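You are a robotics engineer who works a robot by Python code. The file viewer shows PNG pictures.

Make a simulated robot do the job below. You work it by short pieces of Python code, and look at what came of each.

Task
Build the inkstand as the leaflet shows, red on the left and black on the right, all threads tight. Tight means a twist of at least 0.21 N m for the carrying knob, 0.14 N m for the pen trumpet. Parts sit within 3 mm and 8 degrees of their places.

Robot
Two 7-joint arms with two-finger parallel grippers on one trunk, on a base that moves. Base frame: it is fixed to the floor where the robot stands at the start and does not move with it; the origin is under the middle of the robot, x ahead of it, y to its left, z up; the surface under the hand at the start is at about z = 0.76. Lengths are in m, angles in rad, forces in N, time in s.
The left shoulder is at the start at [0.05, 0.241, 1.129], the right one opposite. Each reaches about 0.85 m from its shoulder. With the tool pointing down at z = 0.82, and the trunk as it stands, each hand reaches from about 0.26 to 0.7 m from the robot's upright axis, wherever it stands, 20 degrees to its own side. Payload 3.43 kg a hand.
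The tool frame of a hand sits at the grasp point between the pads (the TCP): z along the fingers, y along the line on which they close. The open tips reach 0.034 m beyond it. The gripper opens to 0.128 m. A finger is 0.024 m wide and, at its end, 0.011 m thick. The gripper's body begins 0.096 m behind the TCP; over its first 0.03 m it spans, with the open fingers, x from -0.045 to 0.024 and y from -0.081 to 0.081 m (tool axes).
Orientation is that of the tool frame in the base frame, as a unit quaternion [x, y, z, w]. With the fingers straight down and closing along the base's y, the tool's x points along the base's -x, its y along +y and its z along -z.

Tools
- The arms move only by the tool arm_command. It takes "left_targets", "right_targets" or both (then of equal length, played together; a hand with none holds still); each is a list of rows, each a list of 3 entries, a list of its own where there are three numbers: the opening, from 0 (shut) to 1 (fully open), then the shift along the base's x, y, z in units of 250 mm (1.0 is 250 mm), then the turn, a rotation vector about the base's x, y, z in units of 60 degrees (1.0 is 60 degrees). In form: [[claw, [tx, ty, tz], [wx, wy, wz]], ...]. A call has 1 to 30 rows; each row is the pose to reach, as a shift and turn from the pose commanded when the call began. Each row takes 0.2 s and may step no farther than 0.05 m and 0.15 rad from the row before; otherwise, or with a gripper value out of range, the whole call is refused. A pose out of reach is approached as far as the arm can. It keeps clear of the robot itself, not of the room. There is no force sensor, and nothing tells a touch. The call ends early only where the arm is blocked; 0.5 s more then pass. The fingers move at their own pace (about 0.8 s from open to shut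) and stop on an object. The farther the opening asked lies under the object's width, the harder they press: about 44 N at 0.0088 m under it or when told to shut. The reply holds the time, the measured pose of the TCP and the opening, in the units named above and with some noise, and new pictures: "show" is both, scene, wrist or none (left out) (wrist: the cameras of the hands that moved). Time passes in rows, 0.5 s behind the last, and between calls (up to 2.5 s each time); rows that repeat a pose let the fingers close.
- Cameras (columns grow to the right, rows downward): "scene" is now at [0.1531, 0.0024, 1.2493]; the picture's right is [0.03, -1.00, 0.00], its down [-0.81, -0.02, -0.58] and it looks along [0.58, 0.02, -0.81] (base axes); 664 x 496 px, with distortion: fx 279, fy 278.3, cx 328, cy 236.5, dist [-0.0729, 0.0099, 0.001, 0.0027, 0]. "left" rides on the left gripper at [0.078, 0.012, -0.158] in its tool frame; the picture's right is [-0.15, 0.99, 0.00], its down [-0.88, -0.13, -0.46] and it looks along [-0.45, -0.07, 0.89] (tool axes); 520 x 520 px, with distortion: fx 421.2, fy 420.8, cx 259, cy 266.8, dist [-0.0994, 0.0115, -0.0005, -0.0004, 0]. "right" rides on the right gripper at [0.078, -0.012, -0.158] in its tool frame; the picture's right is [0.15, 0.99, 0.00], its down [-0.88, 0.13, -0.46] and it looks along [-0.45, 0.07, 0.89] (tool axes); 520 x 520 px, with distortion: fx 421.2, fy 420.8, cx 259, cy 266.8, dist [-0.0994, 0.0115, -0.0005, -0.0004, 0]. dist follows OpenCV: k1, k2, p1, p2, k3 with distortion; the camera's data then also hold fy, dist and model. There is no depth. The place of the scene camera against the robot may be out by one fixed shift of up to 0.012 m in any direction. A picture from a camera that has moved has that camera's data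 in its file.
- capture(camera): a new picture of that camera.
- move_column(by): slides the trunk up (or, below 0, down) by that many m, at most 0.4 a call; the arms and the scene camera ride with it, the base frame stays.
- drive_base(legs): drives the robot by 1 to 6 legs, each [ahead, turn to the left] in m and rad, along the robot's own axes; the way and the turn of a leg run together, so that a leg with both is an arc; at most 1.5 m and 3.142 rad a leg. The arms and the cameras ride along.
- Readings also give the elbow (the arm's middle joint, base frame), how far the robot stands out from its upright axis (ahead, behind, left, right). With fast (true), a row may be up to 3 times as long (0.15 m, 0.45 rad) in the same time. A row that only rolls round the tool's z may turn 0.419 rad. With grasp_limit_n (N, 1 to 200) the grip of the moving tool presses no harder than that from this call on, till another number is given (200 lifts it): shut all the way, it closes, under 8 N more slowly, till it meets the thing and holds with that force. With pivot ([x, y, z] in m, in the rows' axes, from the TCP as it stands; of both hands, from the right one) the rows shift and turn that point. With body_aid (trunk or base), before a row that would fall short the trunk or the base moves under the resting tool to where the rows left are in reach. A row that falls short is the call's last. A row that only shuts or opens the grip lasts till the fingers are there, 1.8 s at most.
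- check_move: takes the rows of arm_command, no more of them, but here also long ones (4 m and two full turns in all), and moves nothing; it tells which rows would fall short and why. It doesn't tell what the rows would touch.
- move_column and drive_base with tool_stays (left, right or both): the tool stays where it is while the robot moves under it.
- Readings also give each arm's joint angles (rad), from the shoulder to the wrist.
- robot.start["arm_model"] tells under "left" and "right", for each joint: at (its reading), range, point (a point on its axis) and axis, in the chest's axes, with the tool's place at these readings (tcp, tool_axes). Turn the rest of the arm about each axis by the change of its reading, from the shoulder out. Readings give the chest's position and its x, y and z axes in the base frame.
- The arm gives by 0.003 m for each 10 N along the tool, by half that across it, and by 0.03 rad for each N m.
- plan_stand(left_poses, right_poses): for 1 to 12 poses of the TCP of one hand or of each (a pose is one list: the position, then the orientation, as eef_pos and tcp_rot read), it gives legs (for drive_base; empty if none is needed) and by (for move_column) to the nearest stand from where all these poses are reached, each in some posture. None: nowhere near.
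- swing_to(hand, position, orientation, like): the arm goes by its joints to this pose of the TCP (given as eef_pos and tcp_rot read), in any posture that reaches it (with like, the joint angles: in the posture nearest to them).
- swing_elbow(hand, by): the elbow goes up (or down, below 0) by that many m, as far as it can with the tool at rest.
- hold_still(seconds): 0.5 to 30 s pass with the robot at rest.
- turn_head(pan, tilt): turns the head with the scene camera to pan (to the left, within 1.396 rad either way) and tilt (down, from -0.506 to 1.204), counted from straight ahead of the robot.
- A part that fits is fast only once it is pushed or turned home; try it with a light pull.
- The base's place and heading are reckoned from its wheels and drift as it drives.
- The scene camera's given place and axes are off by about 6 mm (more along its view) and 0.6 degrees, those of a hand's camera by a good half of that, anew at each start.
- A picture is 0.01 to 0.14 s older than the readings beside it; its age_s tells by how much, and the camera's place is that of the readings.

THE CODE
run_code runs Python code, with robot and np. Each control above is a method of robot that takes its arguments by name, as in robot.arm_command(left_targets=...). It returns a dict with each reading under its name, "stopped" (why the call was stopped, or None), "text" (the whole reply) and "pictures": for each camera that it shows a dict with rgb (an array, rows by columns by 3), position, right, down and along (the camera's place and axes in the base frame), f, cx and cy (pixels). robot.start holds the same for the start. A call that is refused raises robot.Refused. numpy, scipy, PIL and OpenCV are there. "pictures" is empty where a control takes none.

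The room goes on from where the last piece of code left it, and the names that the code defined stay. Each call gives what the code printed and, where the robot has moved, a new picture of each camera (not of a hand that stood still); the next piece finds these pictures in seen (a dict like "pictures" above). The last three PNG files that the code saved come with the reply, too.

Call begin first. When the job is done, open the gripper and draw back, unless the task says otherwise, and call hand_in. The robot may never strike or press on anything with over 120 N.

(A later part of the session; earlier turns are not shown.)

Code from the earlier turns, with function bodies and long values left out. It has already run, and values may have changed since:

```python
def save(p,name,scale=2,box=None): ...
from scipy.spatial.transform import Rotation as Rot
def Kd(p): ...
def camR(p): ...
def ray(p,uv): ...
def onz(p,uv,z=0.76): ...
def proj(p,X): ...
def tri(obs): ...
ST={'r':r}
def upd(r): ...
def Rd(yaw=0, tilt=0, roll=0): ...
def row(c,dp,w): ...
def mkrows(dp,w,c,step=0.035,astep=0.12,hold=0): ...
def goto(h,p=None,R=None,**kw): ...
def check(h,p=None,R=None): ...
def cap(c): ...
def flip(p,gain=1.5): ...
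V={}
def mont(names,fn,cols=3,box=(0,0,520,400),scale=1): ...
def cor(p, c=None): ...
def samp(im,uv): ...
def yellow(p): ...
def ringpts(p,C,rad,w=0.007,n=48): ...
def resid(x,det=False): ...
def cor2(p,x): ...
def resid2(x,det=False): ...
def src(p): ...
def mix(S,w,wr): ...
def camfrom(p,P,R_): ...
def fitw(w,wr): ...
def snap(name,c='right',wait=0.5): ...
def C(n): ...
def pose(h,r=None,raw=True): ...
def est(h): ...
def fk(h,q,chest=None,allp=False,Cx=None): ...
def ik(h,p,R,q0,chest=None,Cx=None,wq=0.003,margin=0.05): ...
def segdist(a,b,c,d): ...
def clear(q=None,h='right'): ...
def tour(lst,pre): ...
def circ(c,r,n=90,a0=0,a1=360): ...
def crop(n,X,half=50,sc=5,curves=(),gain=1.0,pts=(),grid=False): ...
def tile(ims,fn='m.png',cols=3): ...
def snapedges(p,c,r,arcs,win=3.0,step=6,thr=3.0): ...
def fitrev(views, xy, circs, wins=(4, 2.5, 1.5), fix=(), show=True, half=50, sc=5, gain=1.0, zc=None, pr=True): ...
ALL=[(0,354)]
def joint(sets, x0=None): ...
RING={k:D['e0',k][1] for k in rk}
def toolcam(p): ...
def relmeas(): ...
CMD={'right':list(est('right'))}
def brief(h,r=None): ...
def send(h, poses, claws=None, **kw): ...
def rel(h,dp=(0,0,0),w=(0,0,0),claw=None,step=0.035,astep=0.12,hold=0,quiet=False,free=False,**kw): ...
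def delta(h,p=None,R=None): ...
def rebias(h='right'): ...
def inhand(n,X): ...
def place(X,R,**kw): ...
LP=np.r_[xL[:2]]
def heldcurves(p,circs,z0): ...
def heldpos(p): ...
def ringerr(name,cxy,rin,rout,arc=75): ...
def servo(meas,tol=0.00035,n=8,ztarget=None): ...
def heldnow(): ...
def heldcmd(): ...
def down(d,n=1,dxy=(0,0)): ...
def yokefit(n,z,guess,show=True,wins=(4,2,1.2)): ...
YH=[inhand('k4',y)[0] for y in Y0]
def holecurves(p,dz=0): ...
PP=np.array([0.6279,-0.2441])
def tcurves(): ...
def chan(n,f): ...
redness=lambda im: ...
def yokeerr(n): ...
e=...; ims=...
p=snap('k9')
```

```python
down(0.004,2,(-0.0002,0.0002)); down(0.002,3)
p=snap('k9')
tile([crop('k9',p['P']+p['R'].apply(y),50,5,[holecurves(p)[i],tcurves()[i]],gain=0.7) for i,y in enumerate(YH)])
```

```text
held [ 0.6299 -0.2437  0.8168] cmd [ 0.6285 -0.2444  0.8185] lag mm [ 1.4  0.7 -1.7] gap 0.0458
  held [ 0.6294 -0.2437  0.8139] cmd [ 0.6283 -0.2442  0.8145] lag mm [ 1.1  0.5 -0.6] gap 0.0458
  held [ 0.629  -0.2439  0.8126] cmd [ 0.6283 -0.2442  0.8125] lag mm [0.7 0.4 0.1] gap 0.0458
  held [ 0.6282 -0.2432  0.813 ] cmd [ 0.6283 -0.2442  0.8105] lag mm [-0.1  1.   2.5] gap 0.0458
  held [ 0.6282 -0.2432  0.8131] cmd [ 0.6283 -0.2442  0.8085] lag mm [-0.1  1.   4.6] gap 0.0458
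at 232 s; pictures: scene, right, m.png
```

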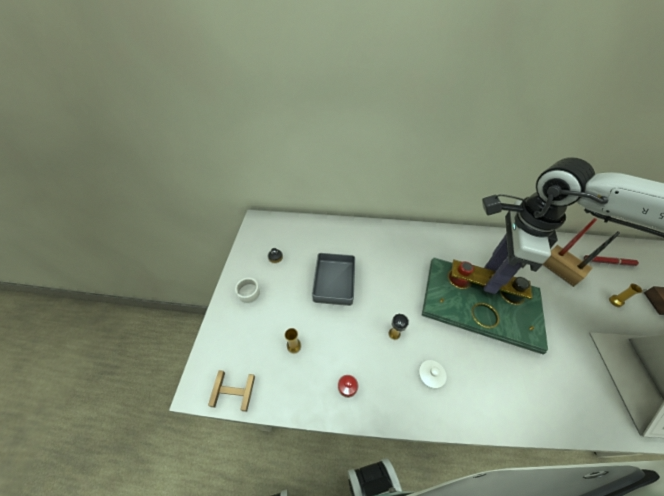

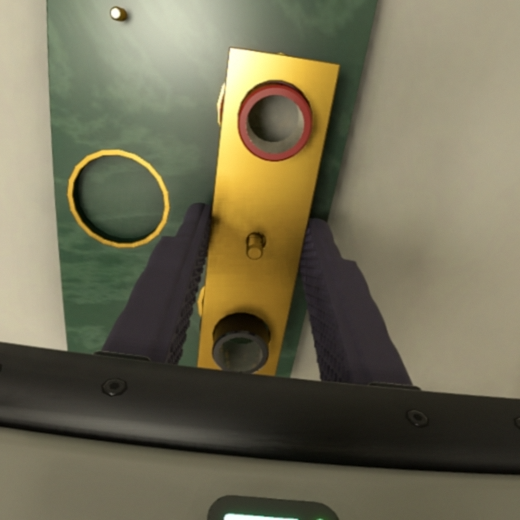

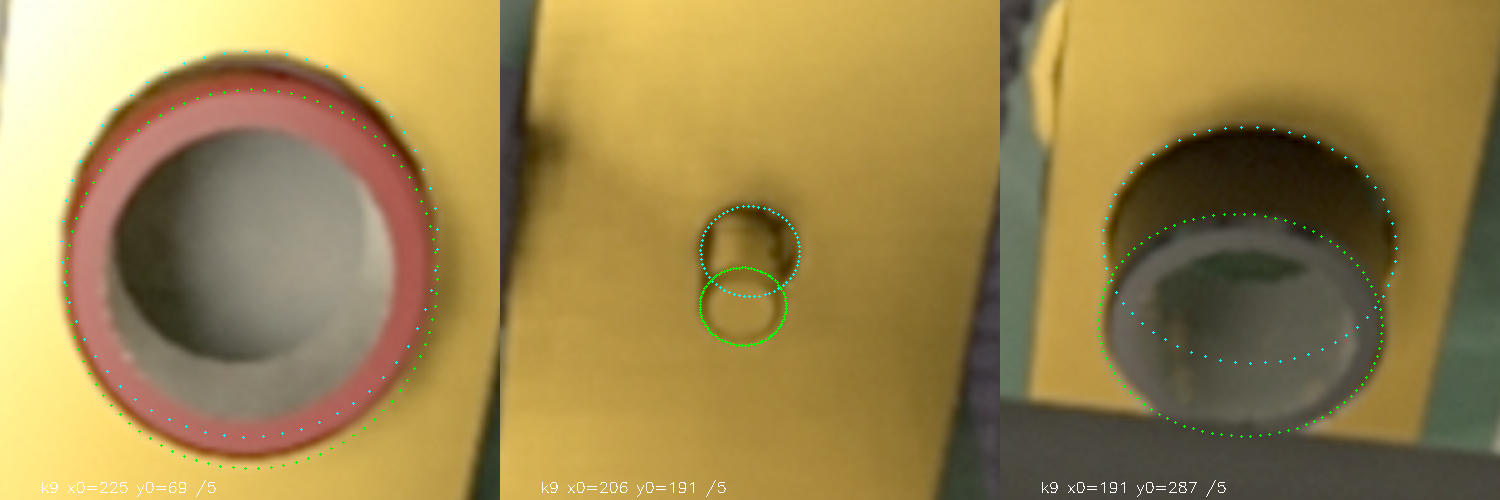

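```python
rel('right',(0,0,0.0035),quiet=True)
rel('right',claw=0.58,hold=3)
rel('right',(0,0,0.03),step=0.012); rel('right',(0,0,0.04),step=0.025,claw=1.0)
goto('right',(0.60,-0.24,0.92),Rd(-20,10))
check('right',(0.60,-0.24,0.865),Rd(-10,45))
r=goto('right',(0.60,-0.24,0.865),Rd(-10,45)); print(clear())
p=snap('m0')
tile([crop('m0',(PP[0],PP[1],0.805),150,5,gain=0.7)[350:1150]])
```

```text
r t 233.9 [ 0.6283 -0.2433  0.8367] ypr -100.1 -0.1 -0.1 err mm [0.1 0.7 0.3] deg [0.12 0.08 0.12] gap 0.0739 q [1.157, 1.396, -1.461, 1.763, -1.698, 1.292, -0.574] 
r t 234.9 [ 0.63   -0.2427  0.8666] ypr -100.2 -0.2 0.0 err mm [1.8 1.3 0.2] deg [ 0.21 -0.06  0.1 ] gap 0.0739 q [1.197, 1.419, -1.419, 1.791, -1.672, 1.368, -0.576] 
r t 235.8 [ 0.6305 -0.243   0.9075] ypr -100.1 -0.3 0.1 err mm [2.3 1.  1.1] deg [ 0.29 -0.18  0.12] gap 0.128 q [1.255, 1.44, -1.358, 1.82, -1.634, 1.478, -0.576] 
r t 238.6 [ 0.6005 -0.2386  0.9206] ypr -19.9 10.2 0.2 err mm [0.5 1.4 0.6] deg [ 0.17 -0.22  0.1 ] gap 0.128 q [1.21, 1.552, -1.319, 2.11, -1.806, 1.438, -1.775] 
right hand would fall short: row 8 (row 8: joint 5 at its end (1 is at the shoulder); short by 0.004 m and 0.052 rad; another posture of the arm reaches the last pose; with body_aid the robot looks for a place from which the rows are in reach)
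!! None time: 240.3
left_eef_pos: [0.1905, 0.5147, 1.0793]
left_tcp_rot: [-0.385, 0.923, -0.001, 0.001]
left_finger_gap: 0.128
left_joint angles: [2.506, 1.541, -2.061, 2.061, -1.326, 1.946, -2.229]
left_elbow: [-0.0843, 0.5299, 1.2024]
right_eef_pos: [0.6004, -0.2392, 0.8686]
right_tcp_rot: [0.085, 0.929, 
r t 240.3 [ 0.6011 -0.2385  0.8689] ypr -10.6 42.2 0.3 err mm [0. 0. 0.] deg [0. 0. 0.] gap 0.128 q [0.932, 1.578, -1.571, 2.396, -2.855, 1.246, -1.293] 
([np.float64(0.191), np.float64(0.159), np.float64(0.24)], array([ 0.3732, -0.4709,  1.1749]))
at 241 s; pictures: scene, right, m.png
```

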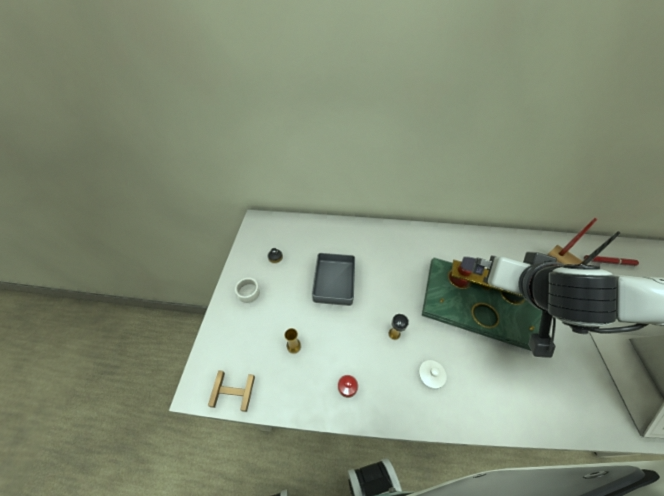

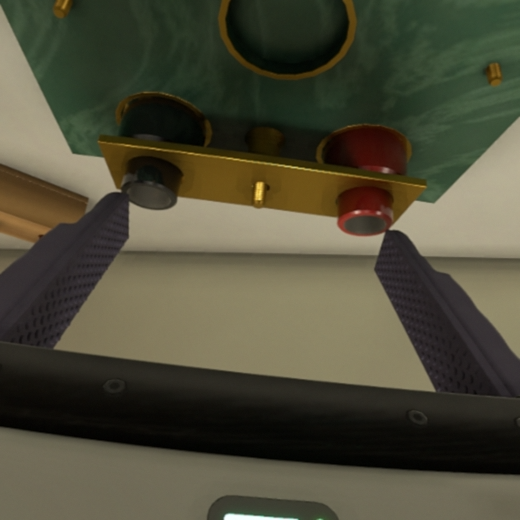

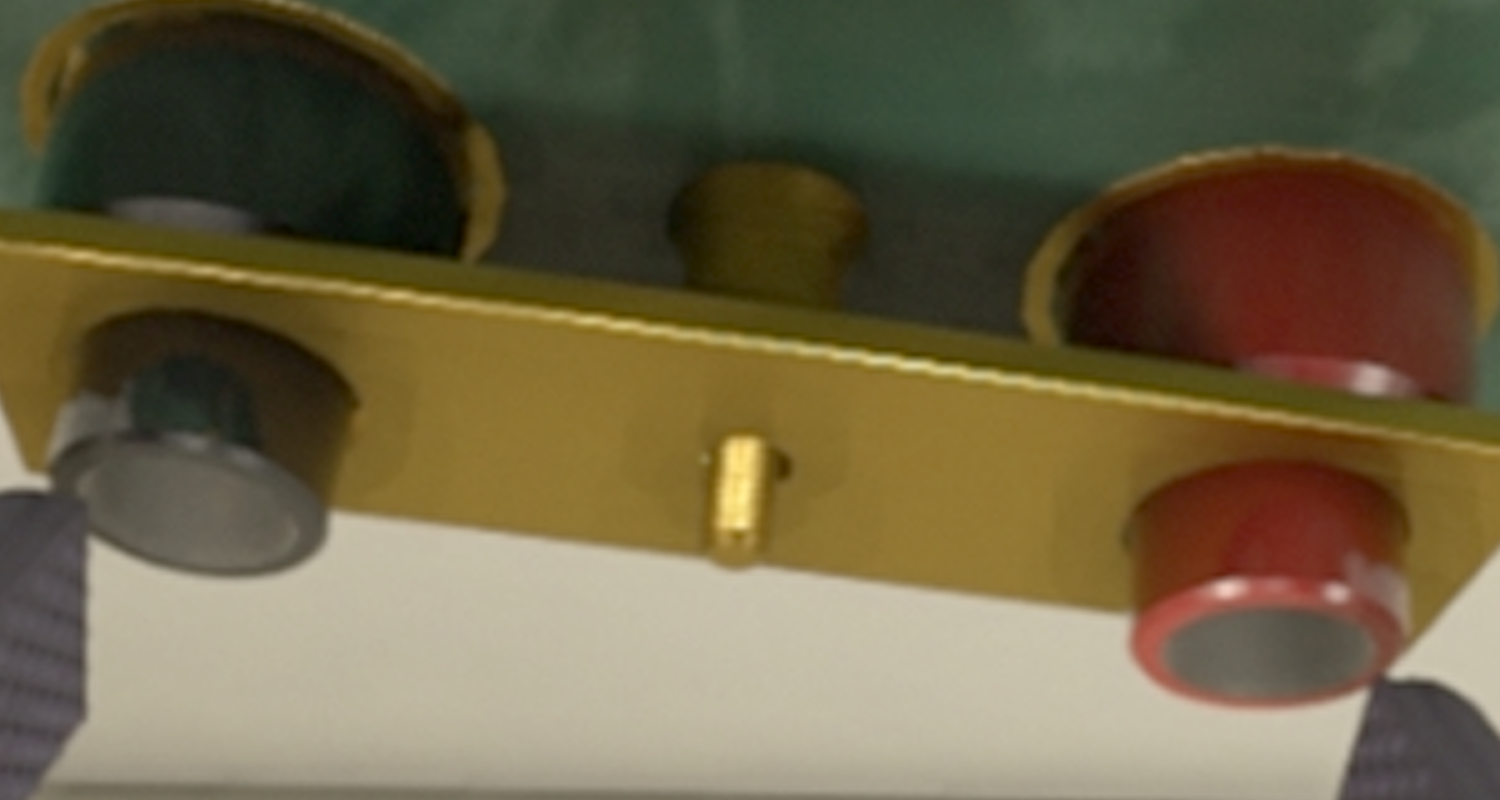

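```python
goto('right',(0.58,-0.23,0.92),Rd(-15,25),step=0.02)
goto('right',(0.52,-0.12,0.96),Rd(-40,5))
n6=tour([((0.485,-0.045,0.93),Rd(-40,0)),((0.485,-0.02,0.91),Rd(-100,20)),((0.485,-0.045,0.92),Rd(20,5))],'n')
print(tri([(C('f0'),(270,206)),(C('f1'),(274,214)),(C('f2'),(253,331))]))
tile([crop(n,(0.485,-0.045,0.80),55,5,gain=0.6,grid=True) for n in n6+['f0','f1','f2']])
```

```text
r t 241.9 [ 0.5796 -0.2295  0.9217] ypr -15.3 25.2 0.0 err mm [-0.4  0.5  1.7] deg [-0.04 -0.19 -0.31] gap 0.128 q [1.121, 1.618, -1.342, 2.395, -2.166, 1.391, -1.566] 
r t 243.4 [ 0.5212 -0.12    0.9625] ypr -40.2 5.2 -0.5 err mm [1.2 0.  2.5] deg [-0.49  0.2  -0.22] gap 0.128 q [1.253, 1.197, -1.168, 2.272, -1.66, 1.785, -0.963] 
r t 244.5 [ 0.4842 -0.0437  0.93  ] ypr -40.1 0.5 -0.4 err mm [-0.8  1.3  0. ] deg [-0.57 -0.13 -0.11] gap 0.128 q [1.187, 0.958, -1.229, 2.246, -1.73, 1.733, -0.764] 
   clear ([np.float64(0.15), np.float64(0.15), np.float64(0.413)], array([ 0.4956, -0.3389,  1.1239]))
r t 247.0 [ 0.4852 -0.0194  0.9091] ypr -100.3 20.3 0.0 err mm [ 0.2  0.6 -0.9] deg [-0.34  0.04 -0.24] gap 0.128 q [1.527, 0.623, -1.709, 1.934, -1.536, 1.763, 0.37] 
   clear ([np.float64(0.268), np.float64(0.268), np.float64(0.446)], array([ 0.5351, -0.2337,  1.1739]))
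r t 251.1 [ 0.485  -0.045   0.9193] ypr 20.0 5.3 -0.3 err mm [ 0.  -0.  -0.7] deg [-0.15 -0.36  0.02] gap 0.128 q [1.599, 1.012, -1.737, 2.323, -1.751, 1.447, -1.726] 
   clear ([np.float64(0.193), np.float64(0.193), np.float64(0.409)], array([ 0.4983, -0.3478,  1.19  ]))
(array([ 0.4891, -0.0457,  0.8205]), [array([-0.6, -1.7]), array([-0. , -1.6]), array([0.6, 2.1])])
at 252 s; pictures: scene, right, m.png
```

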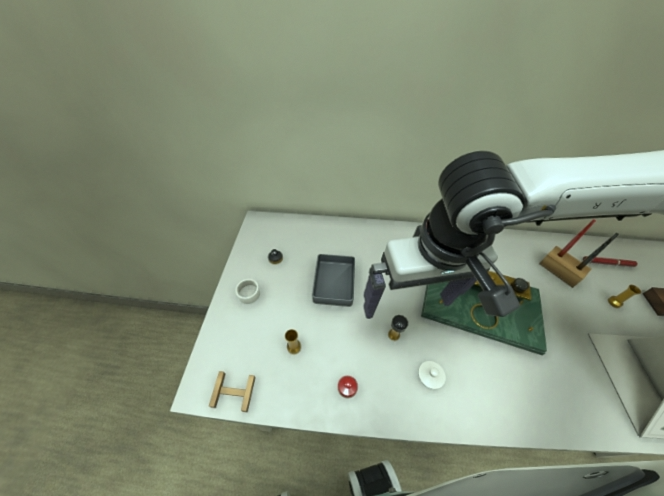

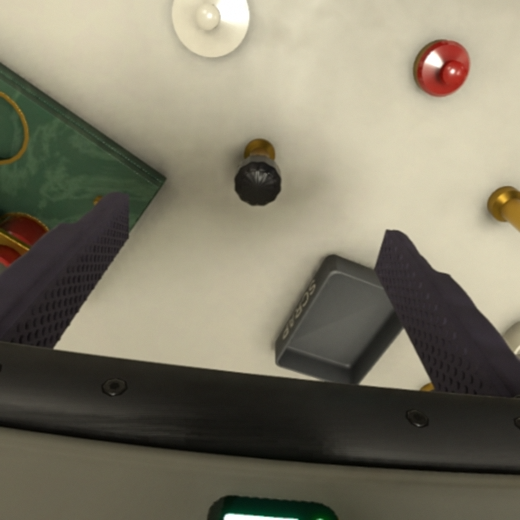

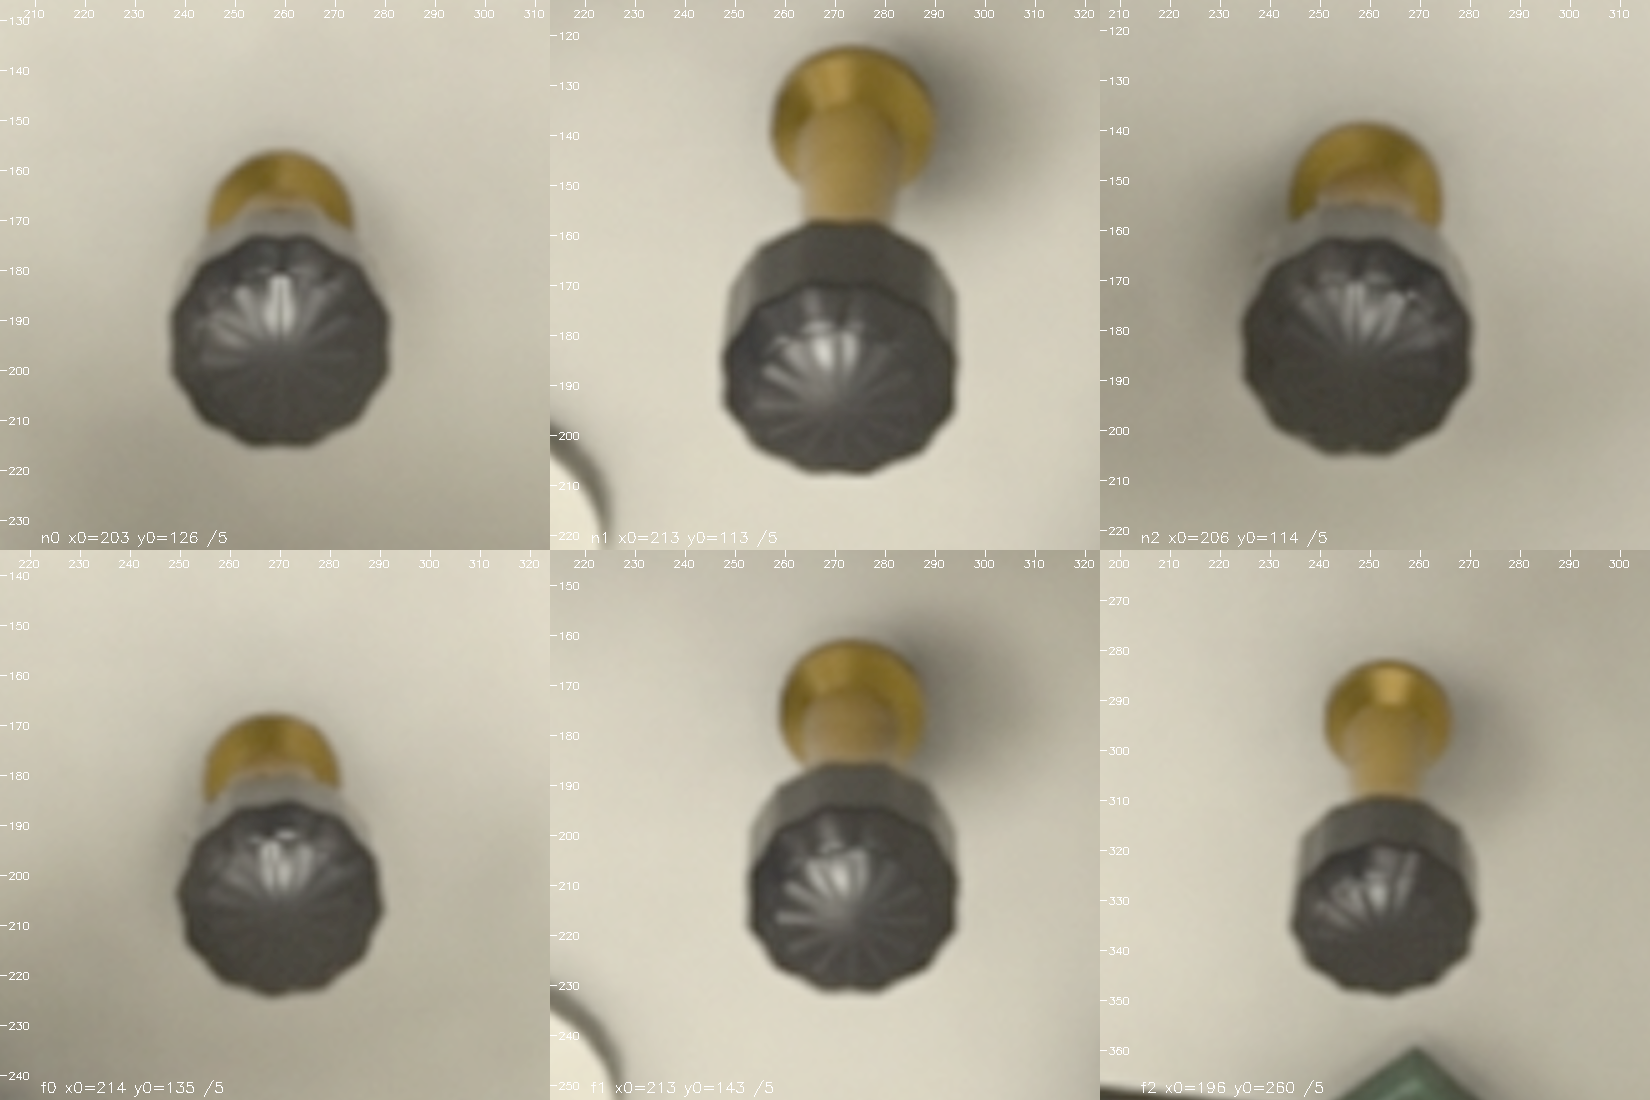

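```python
print(tri([(C('n0'),(259,194)),(C('n1'),(271,188.5)),(C('n2'),(257.5,183)),(C('f2'),(253,333.5))]))
KN=[(0.826,0.0148,ALL),(0.808,0.0148,[(-50,50)]),(0.762,0.012,[(-90,90)])]
xk,ims=fitrev(n6+['f0','f1','f2'],(0.4885,-0.0452),KN,half=55,gain=0.6)
tile(ims)
def polyphase(n,c,r_,N=12):
    p=C(n); uv,A=snapedges(p,c,r_,[(0,357)],win=2,step=3)
    X=onz(p,uv,c[2]); d=X[:,:2]-np.array(c[:2]); a=np.arctan2(d[:,1],d[:,0]); rr=np.linalg.norm(d,axis=1)
    out=[]
    for N in (10,12,14,16):
        M=np.c_[np.ones(len(a)),np.cos(a),np.sin(a),np.cos(N*a),np.sin(N*a)]
        k=np.linalg.lstsq(M,rr,rcond=None)[0]; out.append((N,round(np.hypot(k[3],k[4])*1000,2),round(np.degrees(np.arctan2(k[4],k[3]))/N%(360/N),1)))
    return out
for n in n6+['f0','f1']: print(polyphase(n,(xk[0],xk[1],xk[2]),xk[3]))
```

```text
(array([ 0.4878, -0.0456,  0.8216]), [array([-0.2, -0.1]), array([0.6, 0.3]), array([0.2, 0.6]), array([-0.6, -0.5])])
xy [ 0.4883 -0.0457] z,r [[0.8219, 0.0149], [0.8097, 0.0155], [0.7585, 0.0118]] mad px 0.35 n 641
[(10, np.float64(0.02), np.float64(4.0)), (12, np.float64(0.25), np.float64(12.9)), (14, np.float64(0.04), np.float64(6.3)), (16, np.float64(0.01), np.float64(13.2))]
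[(10, np.float64(0.11), np.float64(22.4)), (12, np.float64(0.19), np.float64(7.7)), (14, np.float64(0.04), np.float64(14.2)), (16, np.float64(0.07), np.float64(3.9))]
[(10, np.float64(0.02), np.float64(27.6)), (12, np.float64(0.25), np.float64(12.9)), (14, np.float64(0.03), np.float64(14.4)), (16, np.float64(0.01), np.float64(3.3))]
[(10, np.float64(0.04), np.float64(5.6)), (12, np.float64(0.21), np.float64(12.7)), (14, np.float64(0.03), np.float64(11.6)), (16, np.float64(0.02), np.float64(18.1))]
[(10, np.float64(0.02), np.float64(17.6)), (12, np.float64(0.21), np.float64(12.8)), (14, np.float64(0.09), np.float64(23.7)), (16, np.float64(0.01), np.float64(3.0))]
at 252 s; pictures: m.png
```

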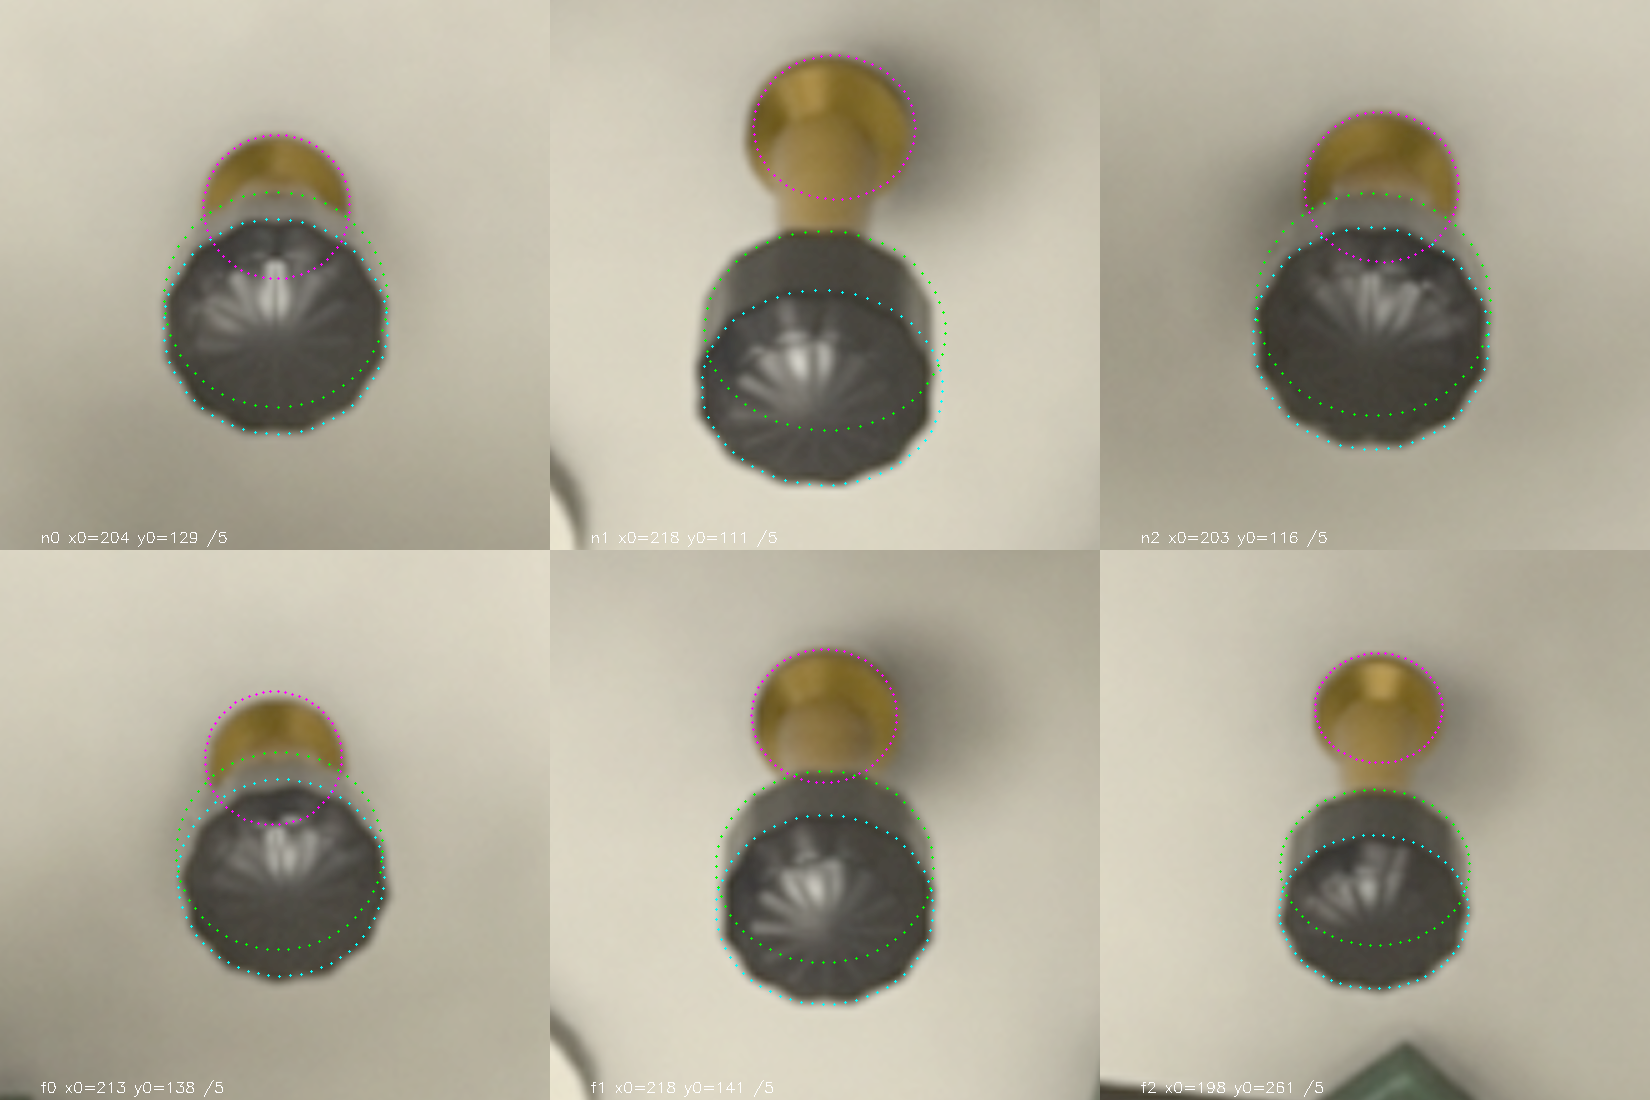

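```python
goto('right',(xk[0],xk[1],0.88),Rd(-2.2,0),claw=0.45)
goto('right',(xk[0],xk[1],0.823),Rd(-2.2,0),step=0.012)
KN=[(0.8219,0.0149,ALL),(0.762,0.0116,[(-70,70)])]
def knoberr(n,xy,circs,show=False,zref=None):
    p=V[n]
    x_,ims=fitrev([n],xy,circs,fix=('z','r'),wins=(5,2.5,1.5),half=60,gain=0.6,pr=False,show=show)
    ax=p['R'].apply([0,0,1]); z=circs[0][0] if zref is None else zref; a=p['P']+ax*(z-p['P'][2])/ax[2]
    return a,x_[:2],ims
servo(lambda n:knoberr(n,xk[:2],KN)[:2],tol=0.0004)
x_,ims=fitrev(['tmp'],xk[:2],KN,fix=('z0','z1'),half=70,gain=0.6); tile(ims)
```

```text
r t 253.0 [ 0.4882 -0.0452  0.8786] ypr -2.0 0.0 -0.4 err mm [-0.1  0.5 -1.4] deg [-0.37 -0.    0.24] gap 0.0926 q [1.491, 0.977, -1.754, 2.204, -1.756, 1.403, -1.421] 
r t 254.5 [ 0.4873 -0.0446  0.8211] ypr -2.1 0.2 -0.4 err mm [-1.   1.1 -1.9] deg [-0.44 -0.18  0.07] gap 0.0575 q [1.363, 0.935, -1.827, 2.129, -1.913, 1.293, -1.407] 
  held [ 0.4874 -0.0451  0.8219] target [ 0.4871 -0.045 ] err mm [-0.27  0.13]
xy [ 0.4872 -0.045 ] z,r [[0.8219, 0.0149], [0.762, 0.0127]] mad px 0.34 n 84
at 255 s; pictures: scene, right, m.png
```

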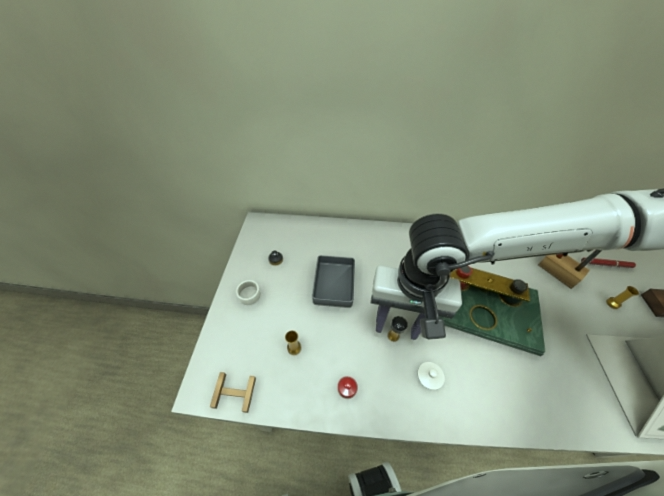

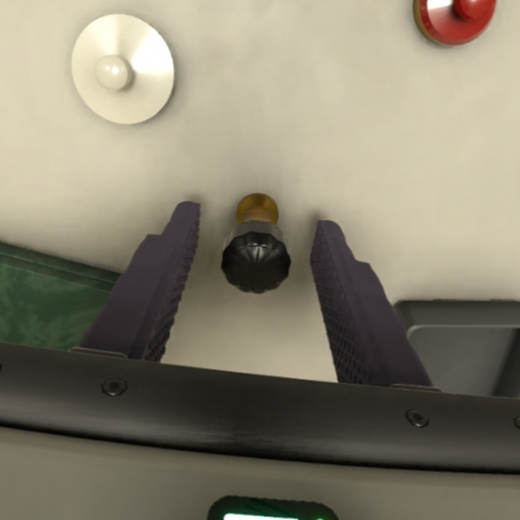

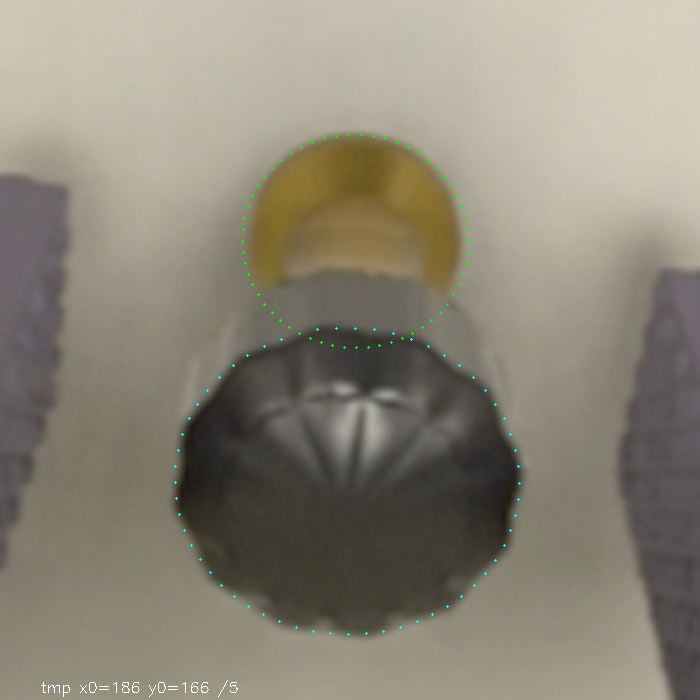

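```python
rel('right',claw=0.0,hold=2,grasp_limit_n=15)
p=snap('n3')
xh,i1=fitrev(['n3'],(0.4872,-0.045),[(0.8219,0.0149,[(-50,50),(130,230)])],fix=('z','r'),half=70,gain=0.6)
xf,i2=fitrev(['n3'],(0.4872,-0.045),[(0.7595,0.0117,[(-90,90)])],fix=('z','r'),half=70,gain=0.6)
OFF,UP=inhand('n3',(xf[0],xf[1],0.760)); print(OFF,UP,inhand('n3',(xh[0],xh[1],0.8219)))
rel('right',(0,0,0.02),step=0.007); rel('right',(0,0,0.10),step=0.025)
place((PP[0],PP[1],0.88),Rd(-10,0),step=0.03)
p=snap('n4')
KC=[(0.8219,0.0149),(0.7595,0.0117)]
tile(i1+i2+[crop('n4',heldpos(p),70,5,heldcurves(p,KC,0.760)+[circ((PP[0],PP[1],0.8235),0.004)],gain=0.6)])
```

```text
r t 258.2 [ 0.4871 -0.0444  0.8219] ypr -2.2 0.3 -0.4 err mm [-1.1  1.4 -1.1] deg [-0.4  -0.28 -0.01] gap 0.0291 q [1.365, 0.937, -1.827, 2.131, -1.913, 1.293, -1.405] 
xy [ 0.487  -0.0446] z,r [[0.8219, 0.0149]] mad px 0.39 n 34
xy [ 0.4865 -0.0448] z,r [[0.7595, 0.0117]] mad px 0.15 n 31
[0.001  0.0005 0.0619] [-0.005  -0.0064 -1.    ] (array([0.0002, 0.0002, 0.    ]), array([-0.005 , -0.0064, -1.    ]))
r t 259.8 [ 0.4877 -0.0445  0.8429] ypr -2.2 0.3 -0.3 err mm [-0.6  1.2 -0.1] deg [-0.35 -0.26  0.02] gap 0.0291 q [1.401, 0.955, -1.798, 2.161, -1.866, 1.333, -1.41] 
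r t 261.1 [ 0.4879 -0.0457  0.9419] ypr -2.2 0.4 -0.4 err mm [-0.3  0.  -1.1] deg [-0.38 -0.34  0.05] gap 0.0291 q [1.58, 0.998, -1.644, 2.243, -1.613, 1.524, -1.419] 
r t 263.5 [ 0.6304 -0.2458  0.9439] ypr -10.0 0.2 -0.2 err mm [ 1.6 -1.1  2. ] deg [-0.27 -0.18 -0.04] gap 0.0291 q [1.529, 1.449, -1.587, 1.826, -1.597, 1.517, -2.15]
at 264 s; pictures: scene, right
```

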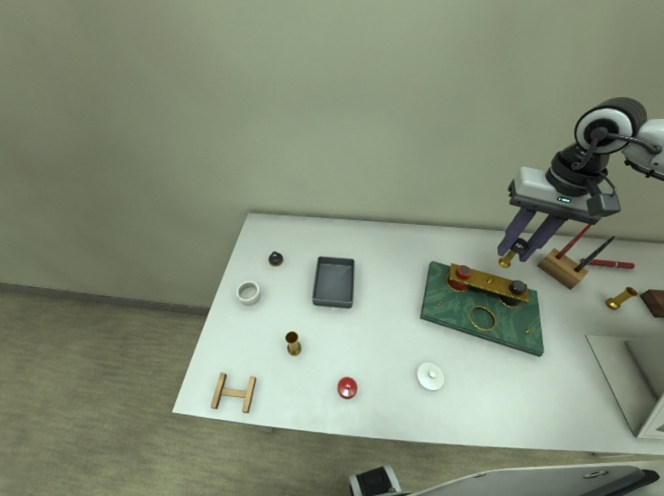

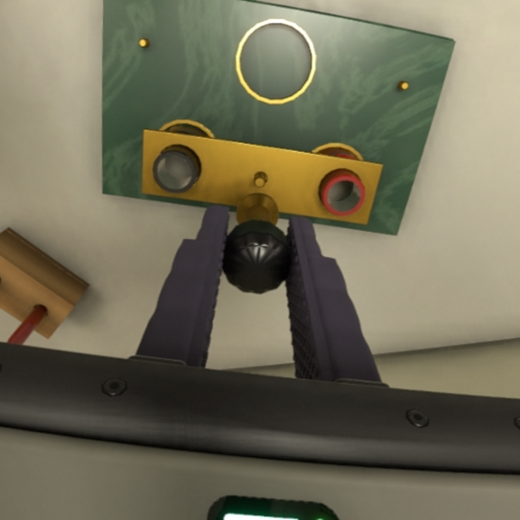

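```python
print(ST['r']['chest position'],ST['r']['chest axes'],ST['r']['robot x, y, heading'],ST['r']['head pan, tilt'])
def basemeas(n,pr=True):
    c,_=fitrev([n],RING['cup'],[(0.7812,0.0254,ALL),(0.7812,0.0283,ALL)],fix=('z','r'),wins=(3,2.5,1.2),pr=False,show=False)
    a,_=fitrev([chan(n,redness)],LP+c[:2]-RING['cup'],[(0.8262,0.0114,ALL)],fix=('z','r'),wins=(2.5,1.5,1.0),pr=False,show=False)
    if pr: print('cup',c[:2],'red neck',a[:2])
    return c[:2],a[:2]
c_,a_=basemeas('n4')
st,i3=fitrev(['n4'],PP,[(0.8237,0.0031,ALL)],fix=('z',),wins=(2.5,1.5,1),half=20,sc=15)
print('stud-cup',st[:2]-c_,'stud-neck',st[:2]-a_)
tile([crop('n4',heldpos(p),60,5,heldcurves(p,KC,0.760)+[circ((PP[0],PP[1],0.8235),0.004)],gain=0.6)]+i3,'m2.png')
```

```text
[0.0809, -0.0003, 1.1999] [[0.9051, 0.4251, 0.0], [-0.4251, 0.9051, 0.0001], [0.0001, -0.0001, 1.0]] [0.078, 0.0003, 0.442] [-0.25, 0.848]
cup [ 0.553  -0.2305] red neck [ 0.6387 -0.1865]
xy [ 0.6278 -0.2444] z,r [[0.8237, 0.0028]] mad px 0.06 n 60
stud-cup [ 0.0749 -0.0139] stud-neck [-0.0109 -0.0579]
at 264 s; pictures: m2.png
```

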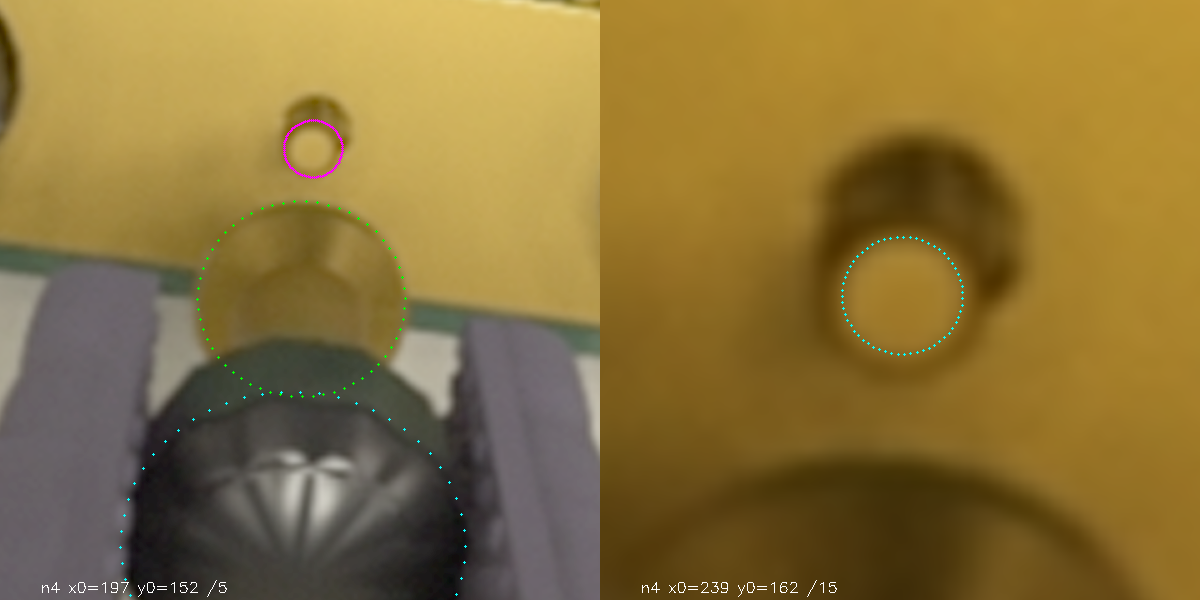

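```python
place((PP[0]-0.001,PP[1]+0.0005,0.826),Rd(-10,0),step=0.012)
def studmeas(n):
    c_,a_=basemeas(n,False); t1=c_+[0.0749,-0.0139]; t2=a_+[-0.0109,-0.0579]
    return heldpos(V[n]),(t1+t2)/2
def servo(meas,tol=0.00035,n=8,gain=0.6):
    for i in range(n):
        snap('tmp'); b,t=meas('tmp'); e=t-b[:2]
        print('  held',b,'target',t,'err mm',np.round(e*1000,2))
        if np.linalg.norm(e)<tol: return True
        if i<n-1: rel('right',(e[0]*gain,e[1]*gain,0),quiet=True)
    return False
servo(studmeas,tol=0.0004,n=12)
p=V['tmp']
tile([crop('tmp',heldpos(p),100,5,heldcurves(p,KC,0.760)+[circ((PP[0],PP[1],0.8235),0.004)],gain=0.6)],'m3.png')
```

```text
r t 265.3 [ 0.6283 -0.2447  0.889 ] ypr -10.1 0.2 -0.2 err mm [ 0.5 -0.5  1. ] deg [-0.27 -0.16 -0.08] gap 0.0291 q [1.419, 1.429, -1.641, 1.808, -1.651, 1.363, -2.138] 
  held [ 0.6275 -0.244   0.8268] target [ 0.6285 -0.2443] err mm [ 0.98 -0.32]
  held [ 0.628  -0.2453  0.826 ] target [ 0.6286 -0.2447] err mm [0.59 0.67]
  held [ 0.6284 -0.245   0.8256] target [ 0.628  -0.2445] err mm [-0.4   0.47]
  held [ 0.6284 -0.2441  0.8254] target [ 0.6282 -0.2446] err mm [-0.15 -0.52]
  held [ 0.6284 -0.2441  0.8254] target [ 0.6282 -0.2446] err mm [-0.2  -0.53]
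  held [ 0.6281 -0.2449  0.8254] target [ 0.6284 -0.2446] err mm [0.36 0.34]
  held [ 0.6284 -0.2447  0.8261] target [ 0.6288 -0.2444] err mm [0.41 0.31]
  held [ 0.6284 -0.2448  0.8261] target [ 0.6288 -0.2444] err mm [0.43 0.4 ]
  held [ 0.6288 -0.2434  0.8268] target [ 0.6282 -0.2443] err mm [-0.57 -0.89]
  held [ 0.6286 -0.2446  0.8282] target [ 0.629  -0.2442] err mm [0.43 0.43]
  held [ 0.6287 -0.2434  0.8277] target [ 0.6285 -0.2437] err mm [-0.15 -0.31]
at 275 s; pictures: scene, right, m3.png
```

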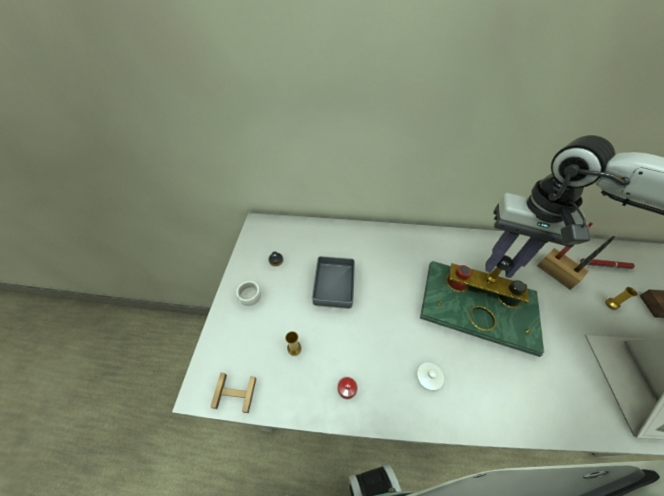

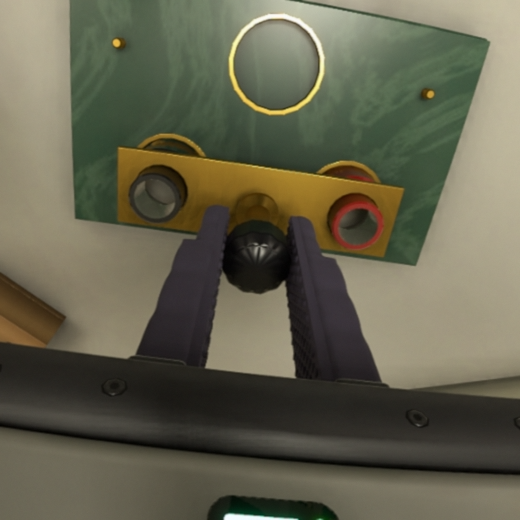

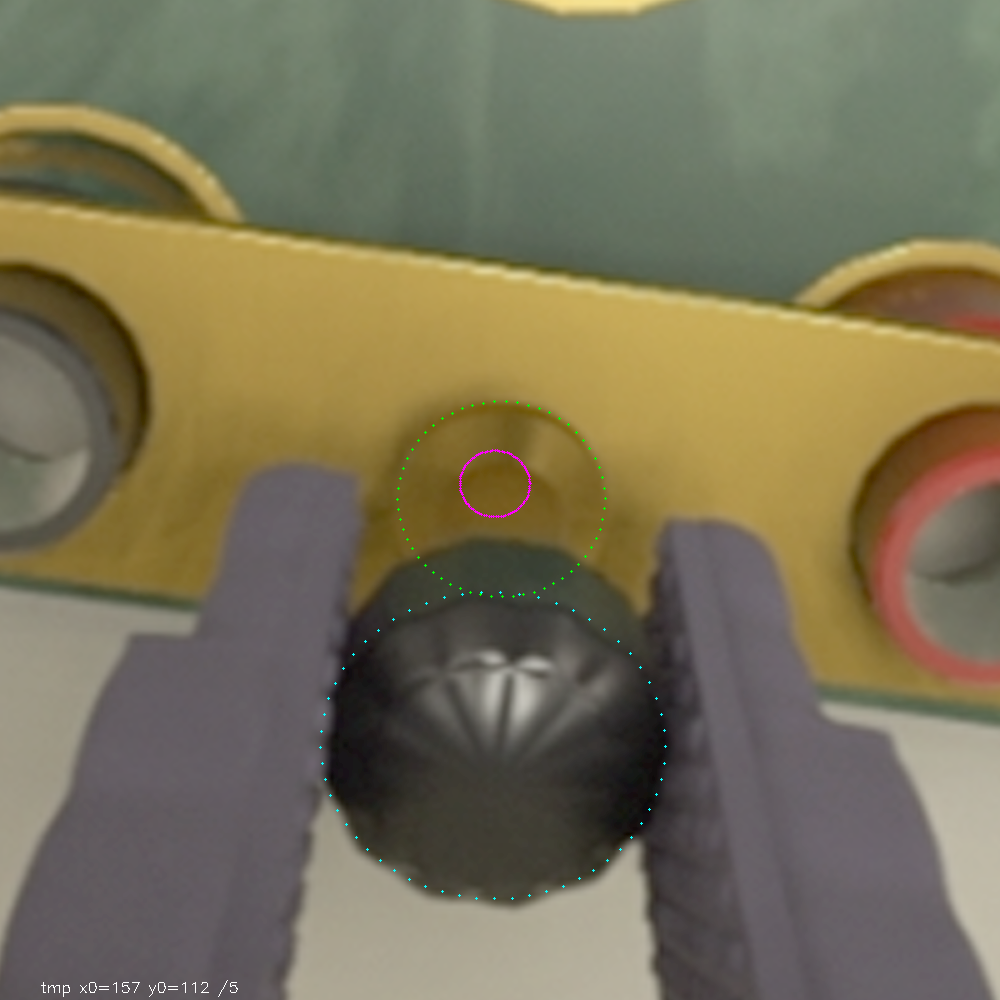

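```python
def touchdown(zmin,lag=0.002,d=0.0015):
    while heldcmd()[2]>zmin:
        down(d)
        if heldnow()[2]-heldcmd()[2]>lag: return True
    return False
touchdown(0.812,lag=0.0025)
p=snap('tmp'); print(studmeas('tmp'))
tile([crop('tmp',heldpos(p),100,5,heldcurves(p,KC,0.760)+[circ((PP[0],PP[1],0.8235),0.004)],gain=0.6)],'m3.png')
```

```text
held [ 0.6292 -0.2442  0.8255] cmd [ 0.628  -0.2434  0.8245] lag mm [ 1.2 -0.8  1. ] gap 0.0291
  held [ 0.629  -0.2441  0.8251] cmd [ 0.628  -0.2434  0.823 ] lag mm [ 1.  -0.7  2.1] gap 0.0291
  held [ 0.6291 -0.2442  0.8224] cmd [ 0.628  -0.2434  0.8215] lag mm [ 1.1 -0.8  0.9] gap 0.0291
  held [ 0.6292 -0.2437  0.8208] cmd [ 0.628  -0.2434  0.82  ] lag mm [ 1.2 -0.3  0.8] gap 0.0291
  held [ 0.628  -0.244   0.8191] cmd [ 0.628  -0.2434  0.8185] lag mm [ 0.  -0.7  0.6] gap 0.0291
  held [ 0.6284 -0.2437  0.8194] cmd [ 0.628  -0.2434  0.817 ] lag mm [ 0.4 -0.3  2.4] gap 0.0287
  held [ 0.6284 -0.2434  0.8186] cmd [ 0.628  -0.2434  0.8155] lag mm [0.3 0.  3.1] gap 0.0287
(array([ 0.6283, -0.2437,  0.8184]), array([ 0.6285, -0.244 ]))
at 279 s; pictures: scene, right, m3.png
```

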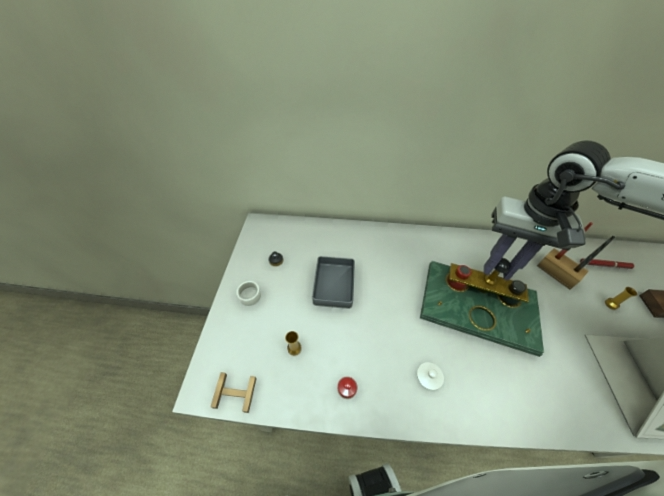

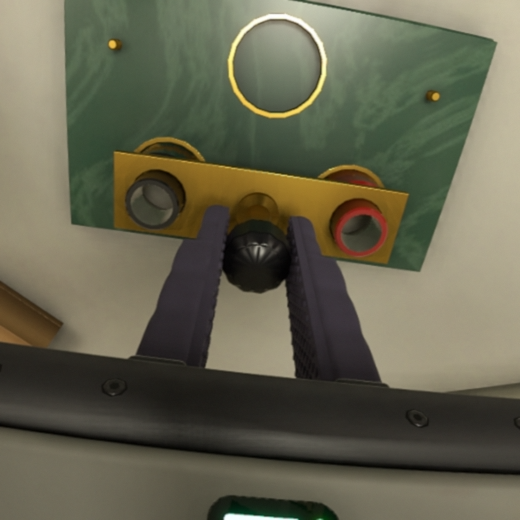

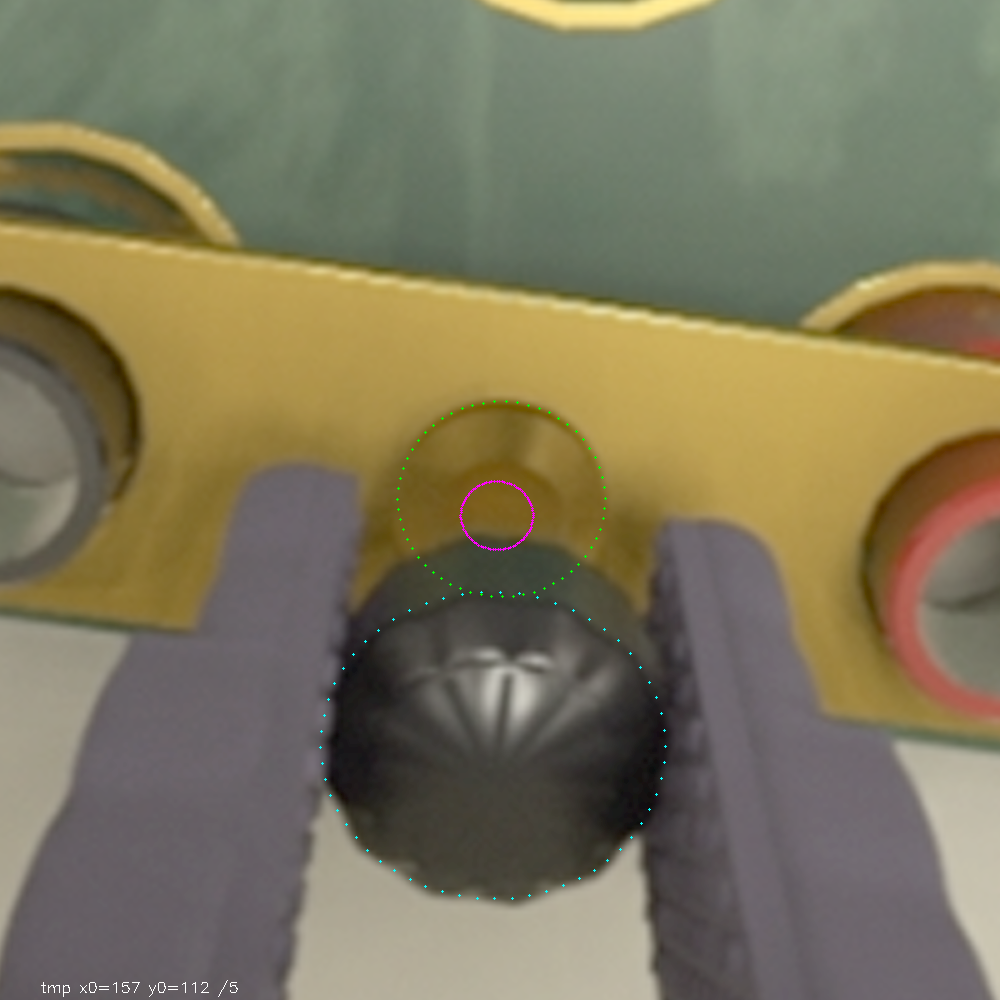

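```python
def yawof(R_):
    x=R_.apply([-1,0,0]); return np.degrees(np.arctan2(x[1],x[0]))
def turn(deg,dz=0,piv=(0,0,0),rate=12,hold=0,**kw):
    P0_,R0_=CMD['right']; c=P0_+R0_.apply(piv)
    n=int(np.ceil(abs(deg)/rate)); poses=[]
    for i in range(1,n+1):
        Q=Rot.from_euler('z',deg*i/n,degrees=True); poses.append((c+Q.apply(P0_-c)+[0,0,dz*i/n],Q*R0_))
    poses+=[poses[-1]]*hold
    ch=max(1,min(28,int(165/rate)))
    for i in range(0,len(poses),ch):
        r=send('right',poses[i:i+ch],**kw)
        if r['bad']: break
    return r
def status(tag=''):
    P,R_=est('right'); w=np.degrees((R_*CMD['right'][1].inv()).as_rotvec())
    print(tag,'yaw %.1f'%yawof(CMD['right'][1]),'tcp',P,'lag mm',np.round((P-CMD['right'][0])*1000,1),'deg',np.round(w,2),'gap',ST['r']['right_finger_gap'],'q7',ST['r']['right_joint angles'][6])
    return P,w
ims=[]
for i in range(4):
    r=turn(-30,piv=(0.0004,0.0002,0),rate=7.5); status(); p=snap('t%d'%i)
    ims.append(crop('t%d'%i,(257,235),70,4,gain=0.6))
    if r['bad']: break
tile(ims,'m3.png',4)
```

```text
yaw -40.0 tcp [ 0.6295 -0.2434  0.8804] lag mm [0.7 0.8 3. ] deg [-0.6  -0.    0.01] gap 0.0287 q7 -1.616
 yaw -70.0 tcp [ 0.6291 -0.2439  0.8801] lag mm [0.6 0.3 2.7] deg [-0.54  0.36  0.06] gap 0.0287 q7 -1.098
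 yaw -100.0 tcp [ 0.6284 -0.244   0.8805] lag mm [0.1 0.1 3. ] deg [-0.33  0.37  0.18] gap 0.0287 q7 -0.579
 yaw -130.0 tcp [ 0.6281 -0.2445  0.8809] lag mm [-0.1 -0.6  3.4] deg [-0.32  0.47  0.06] gap 0.0287 q7 -0.056
at 286 s; pictures: scene, right
```

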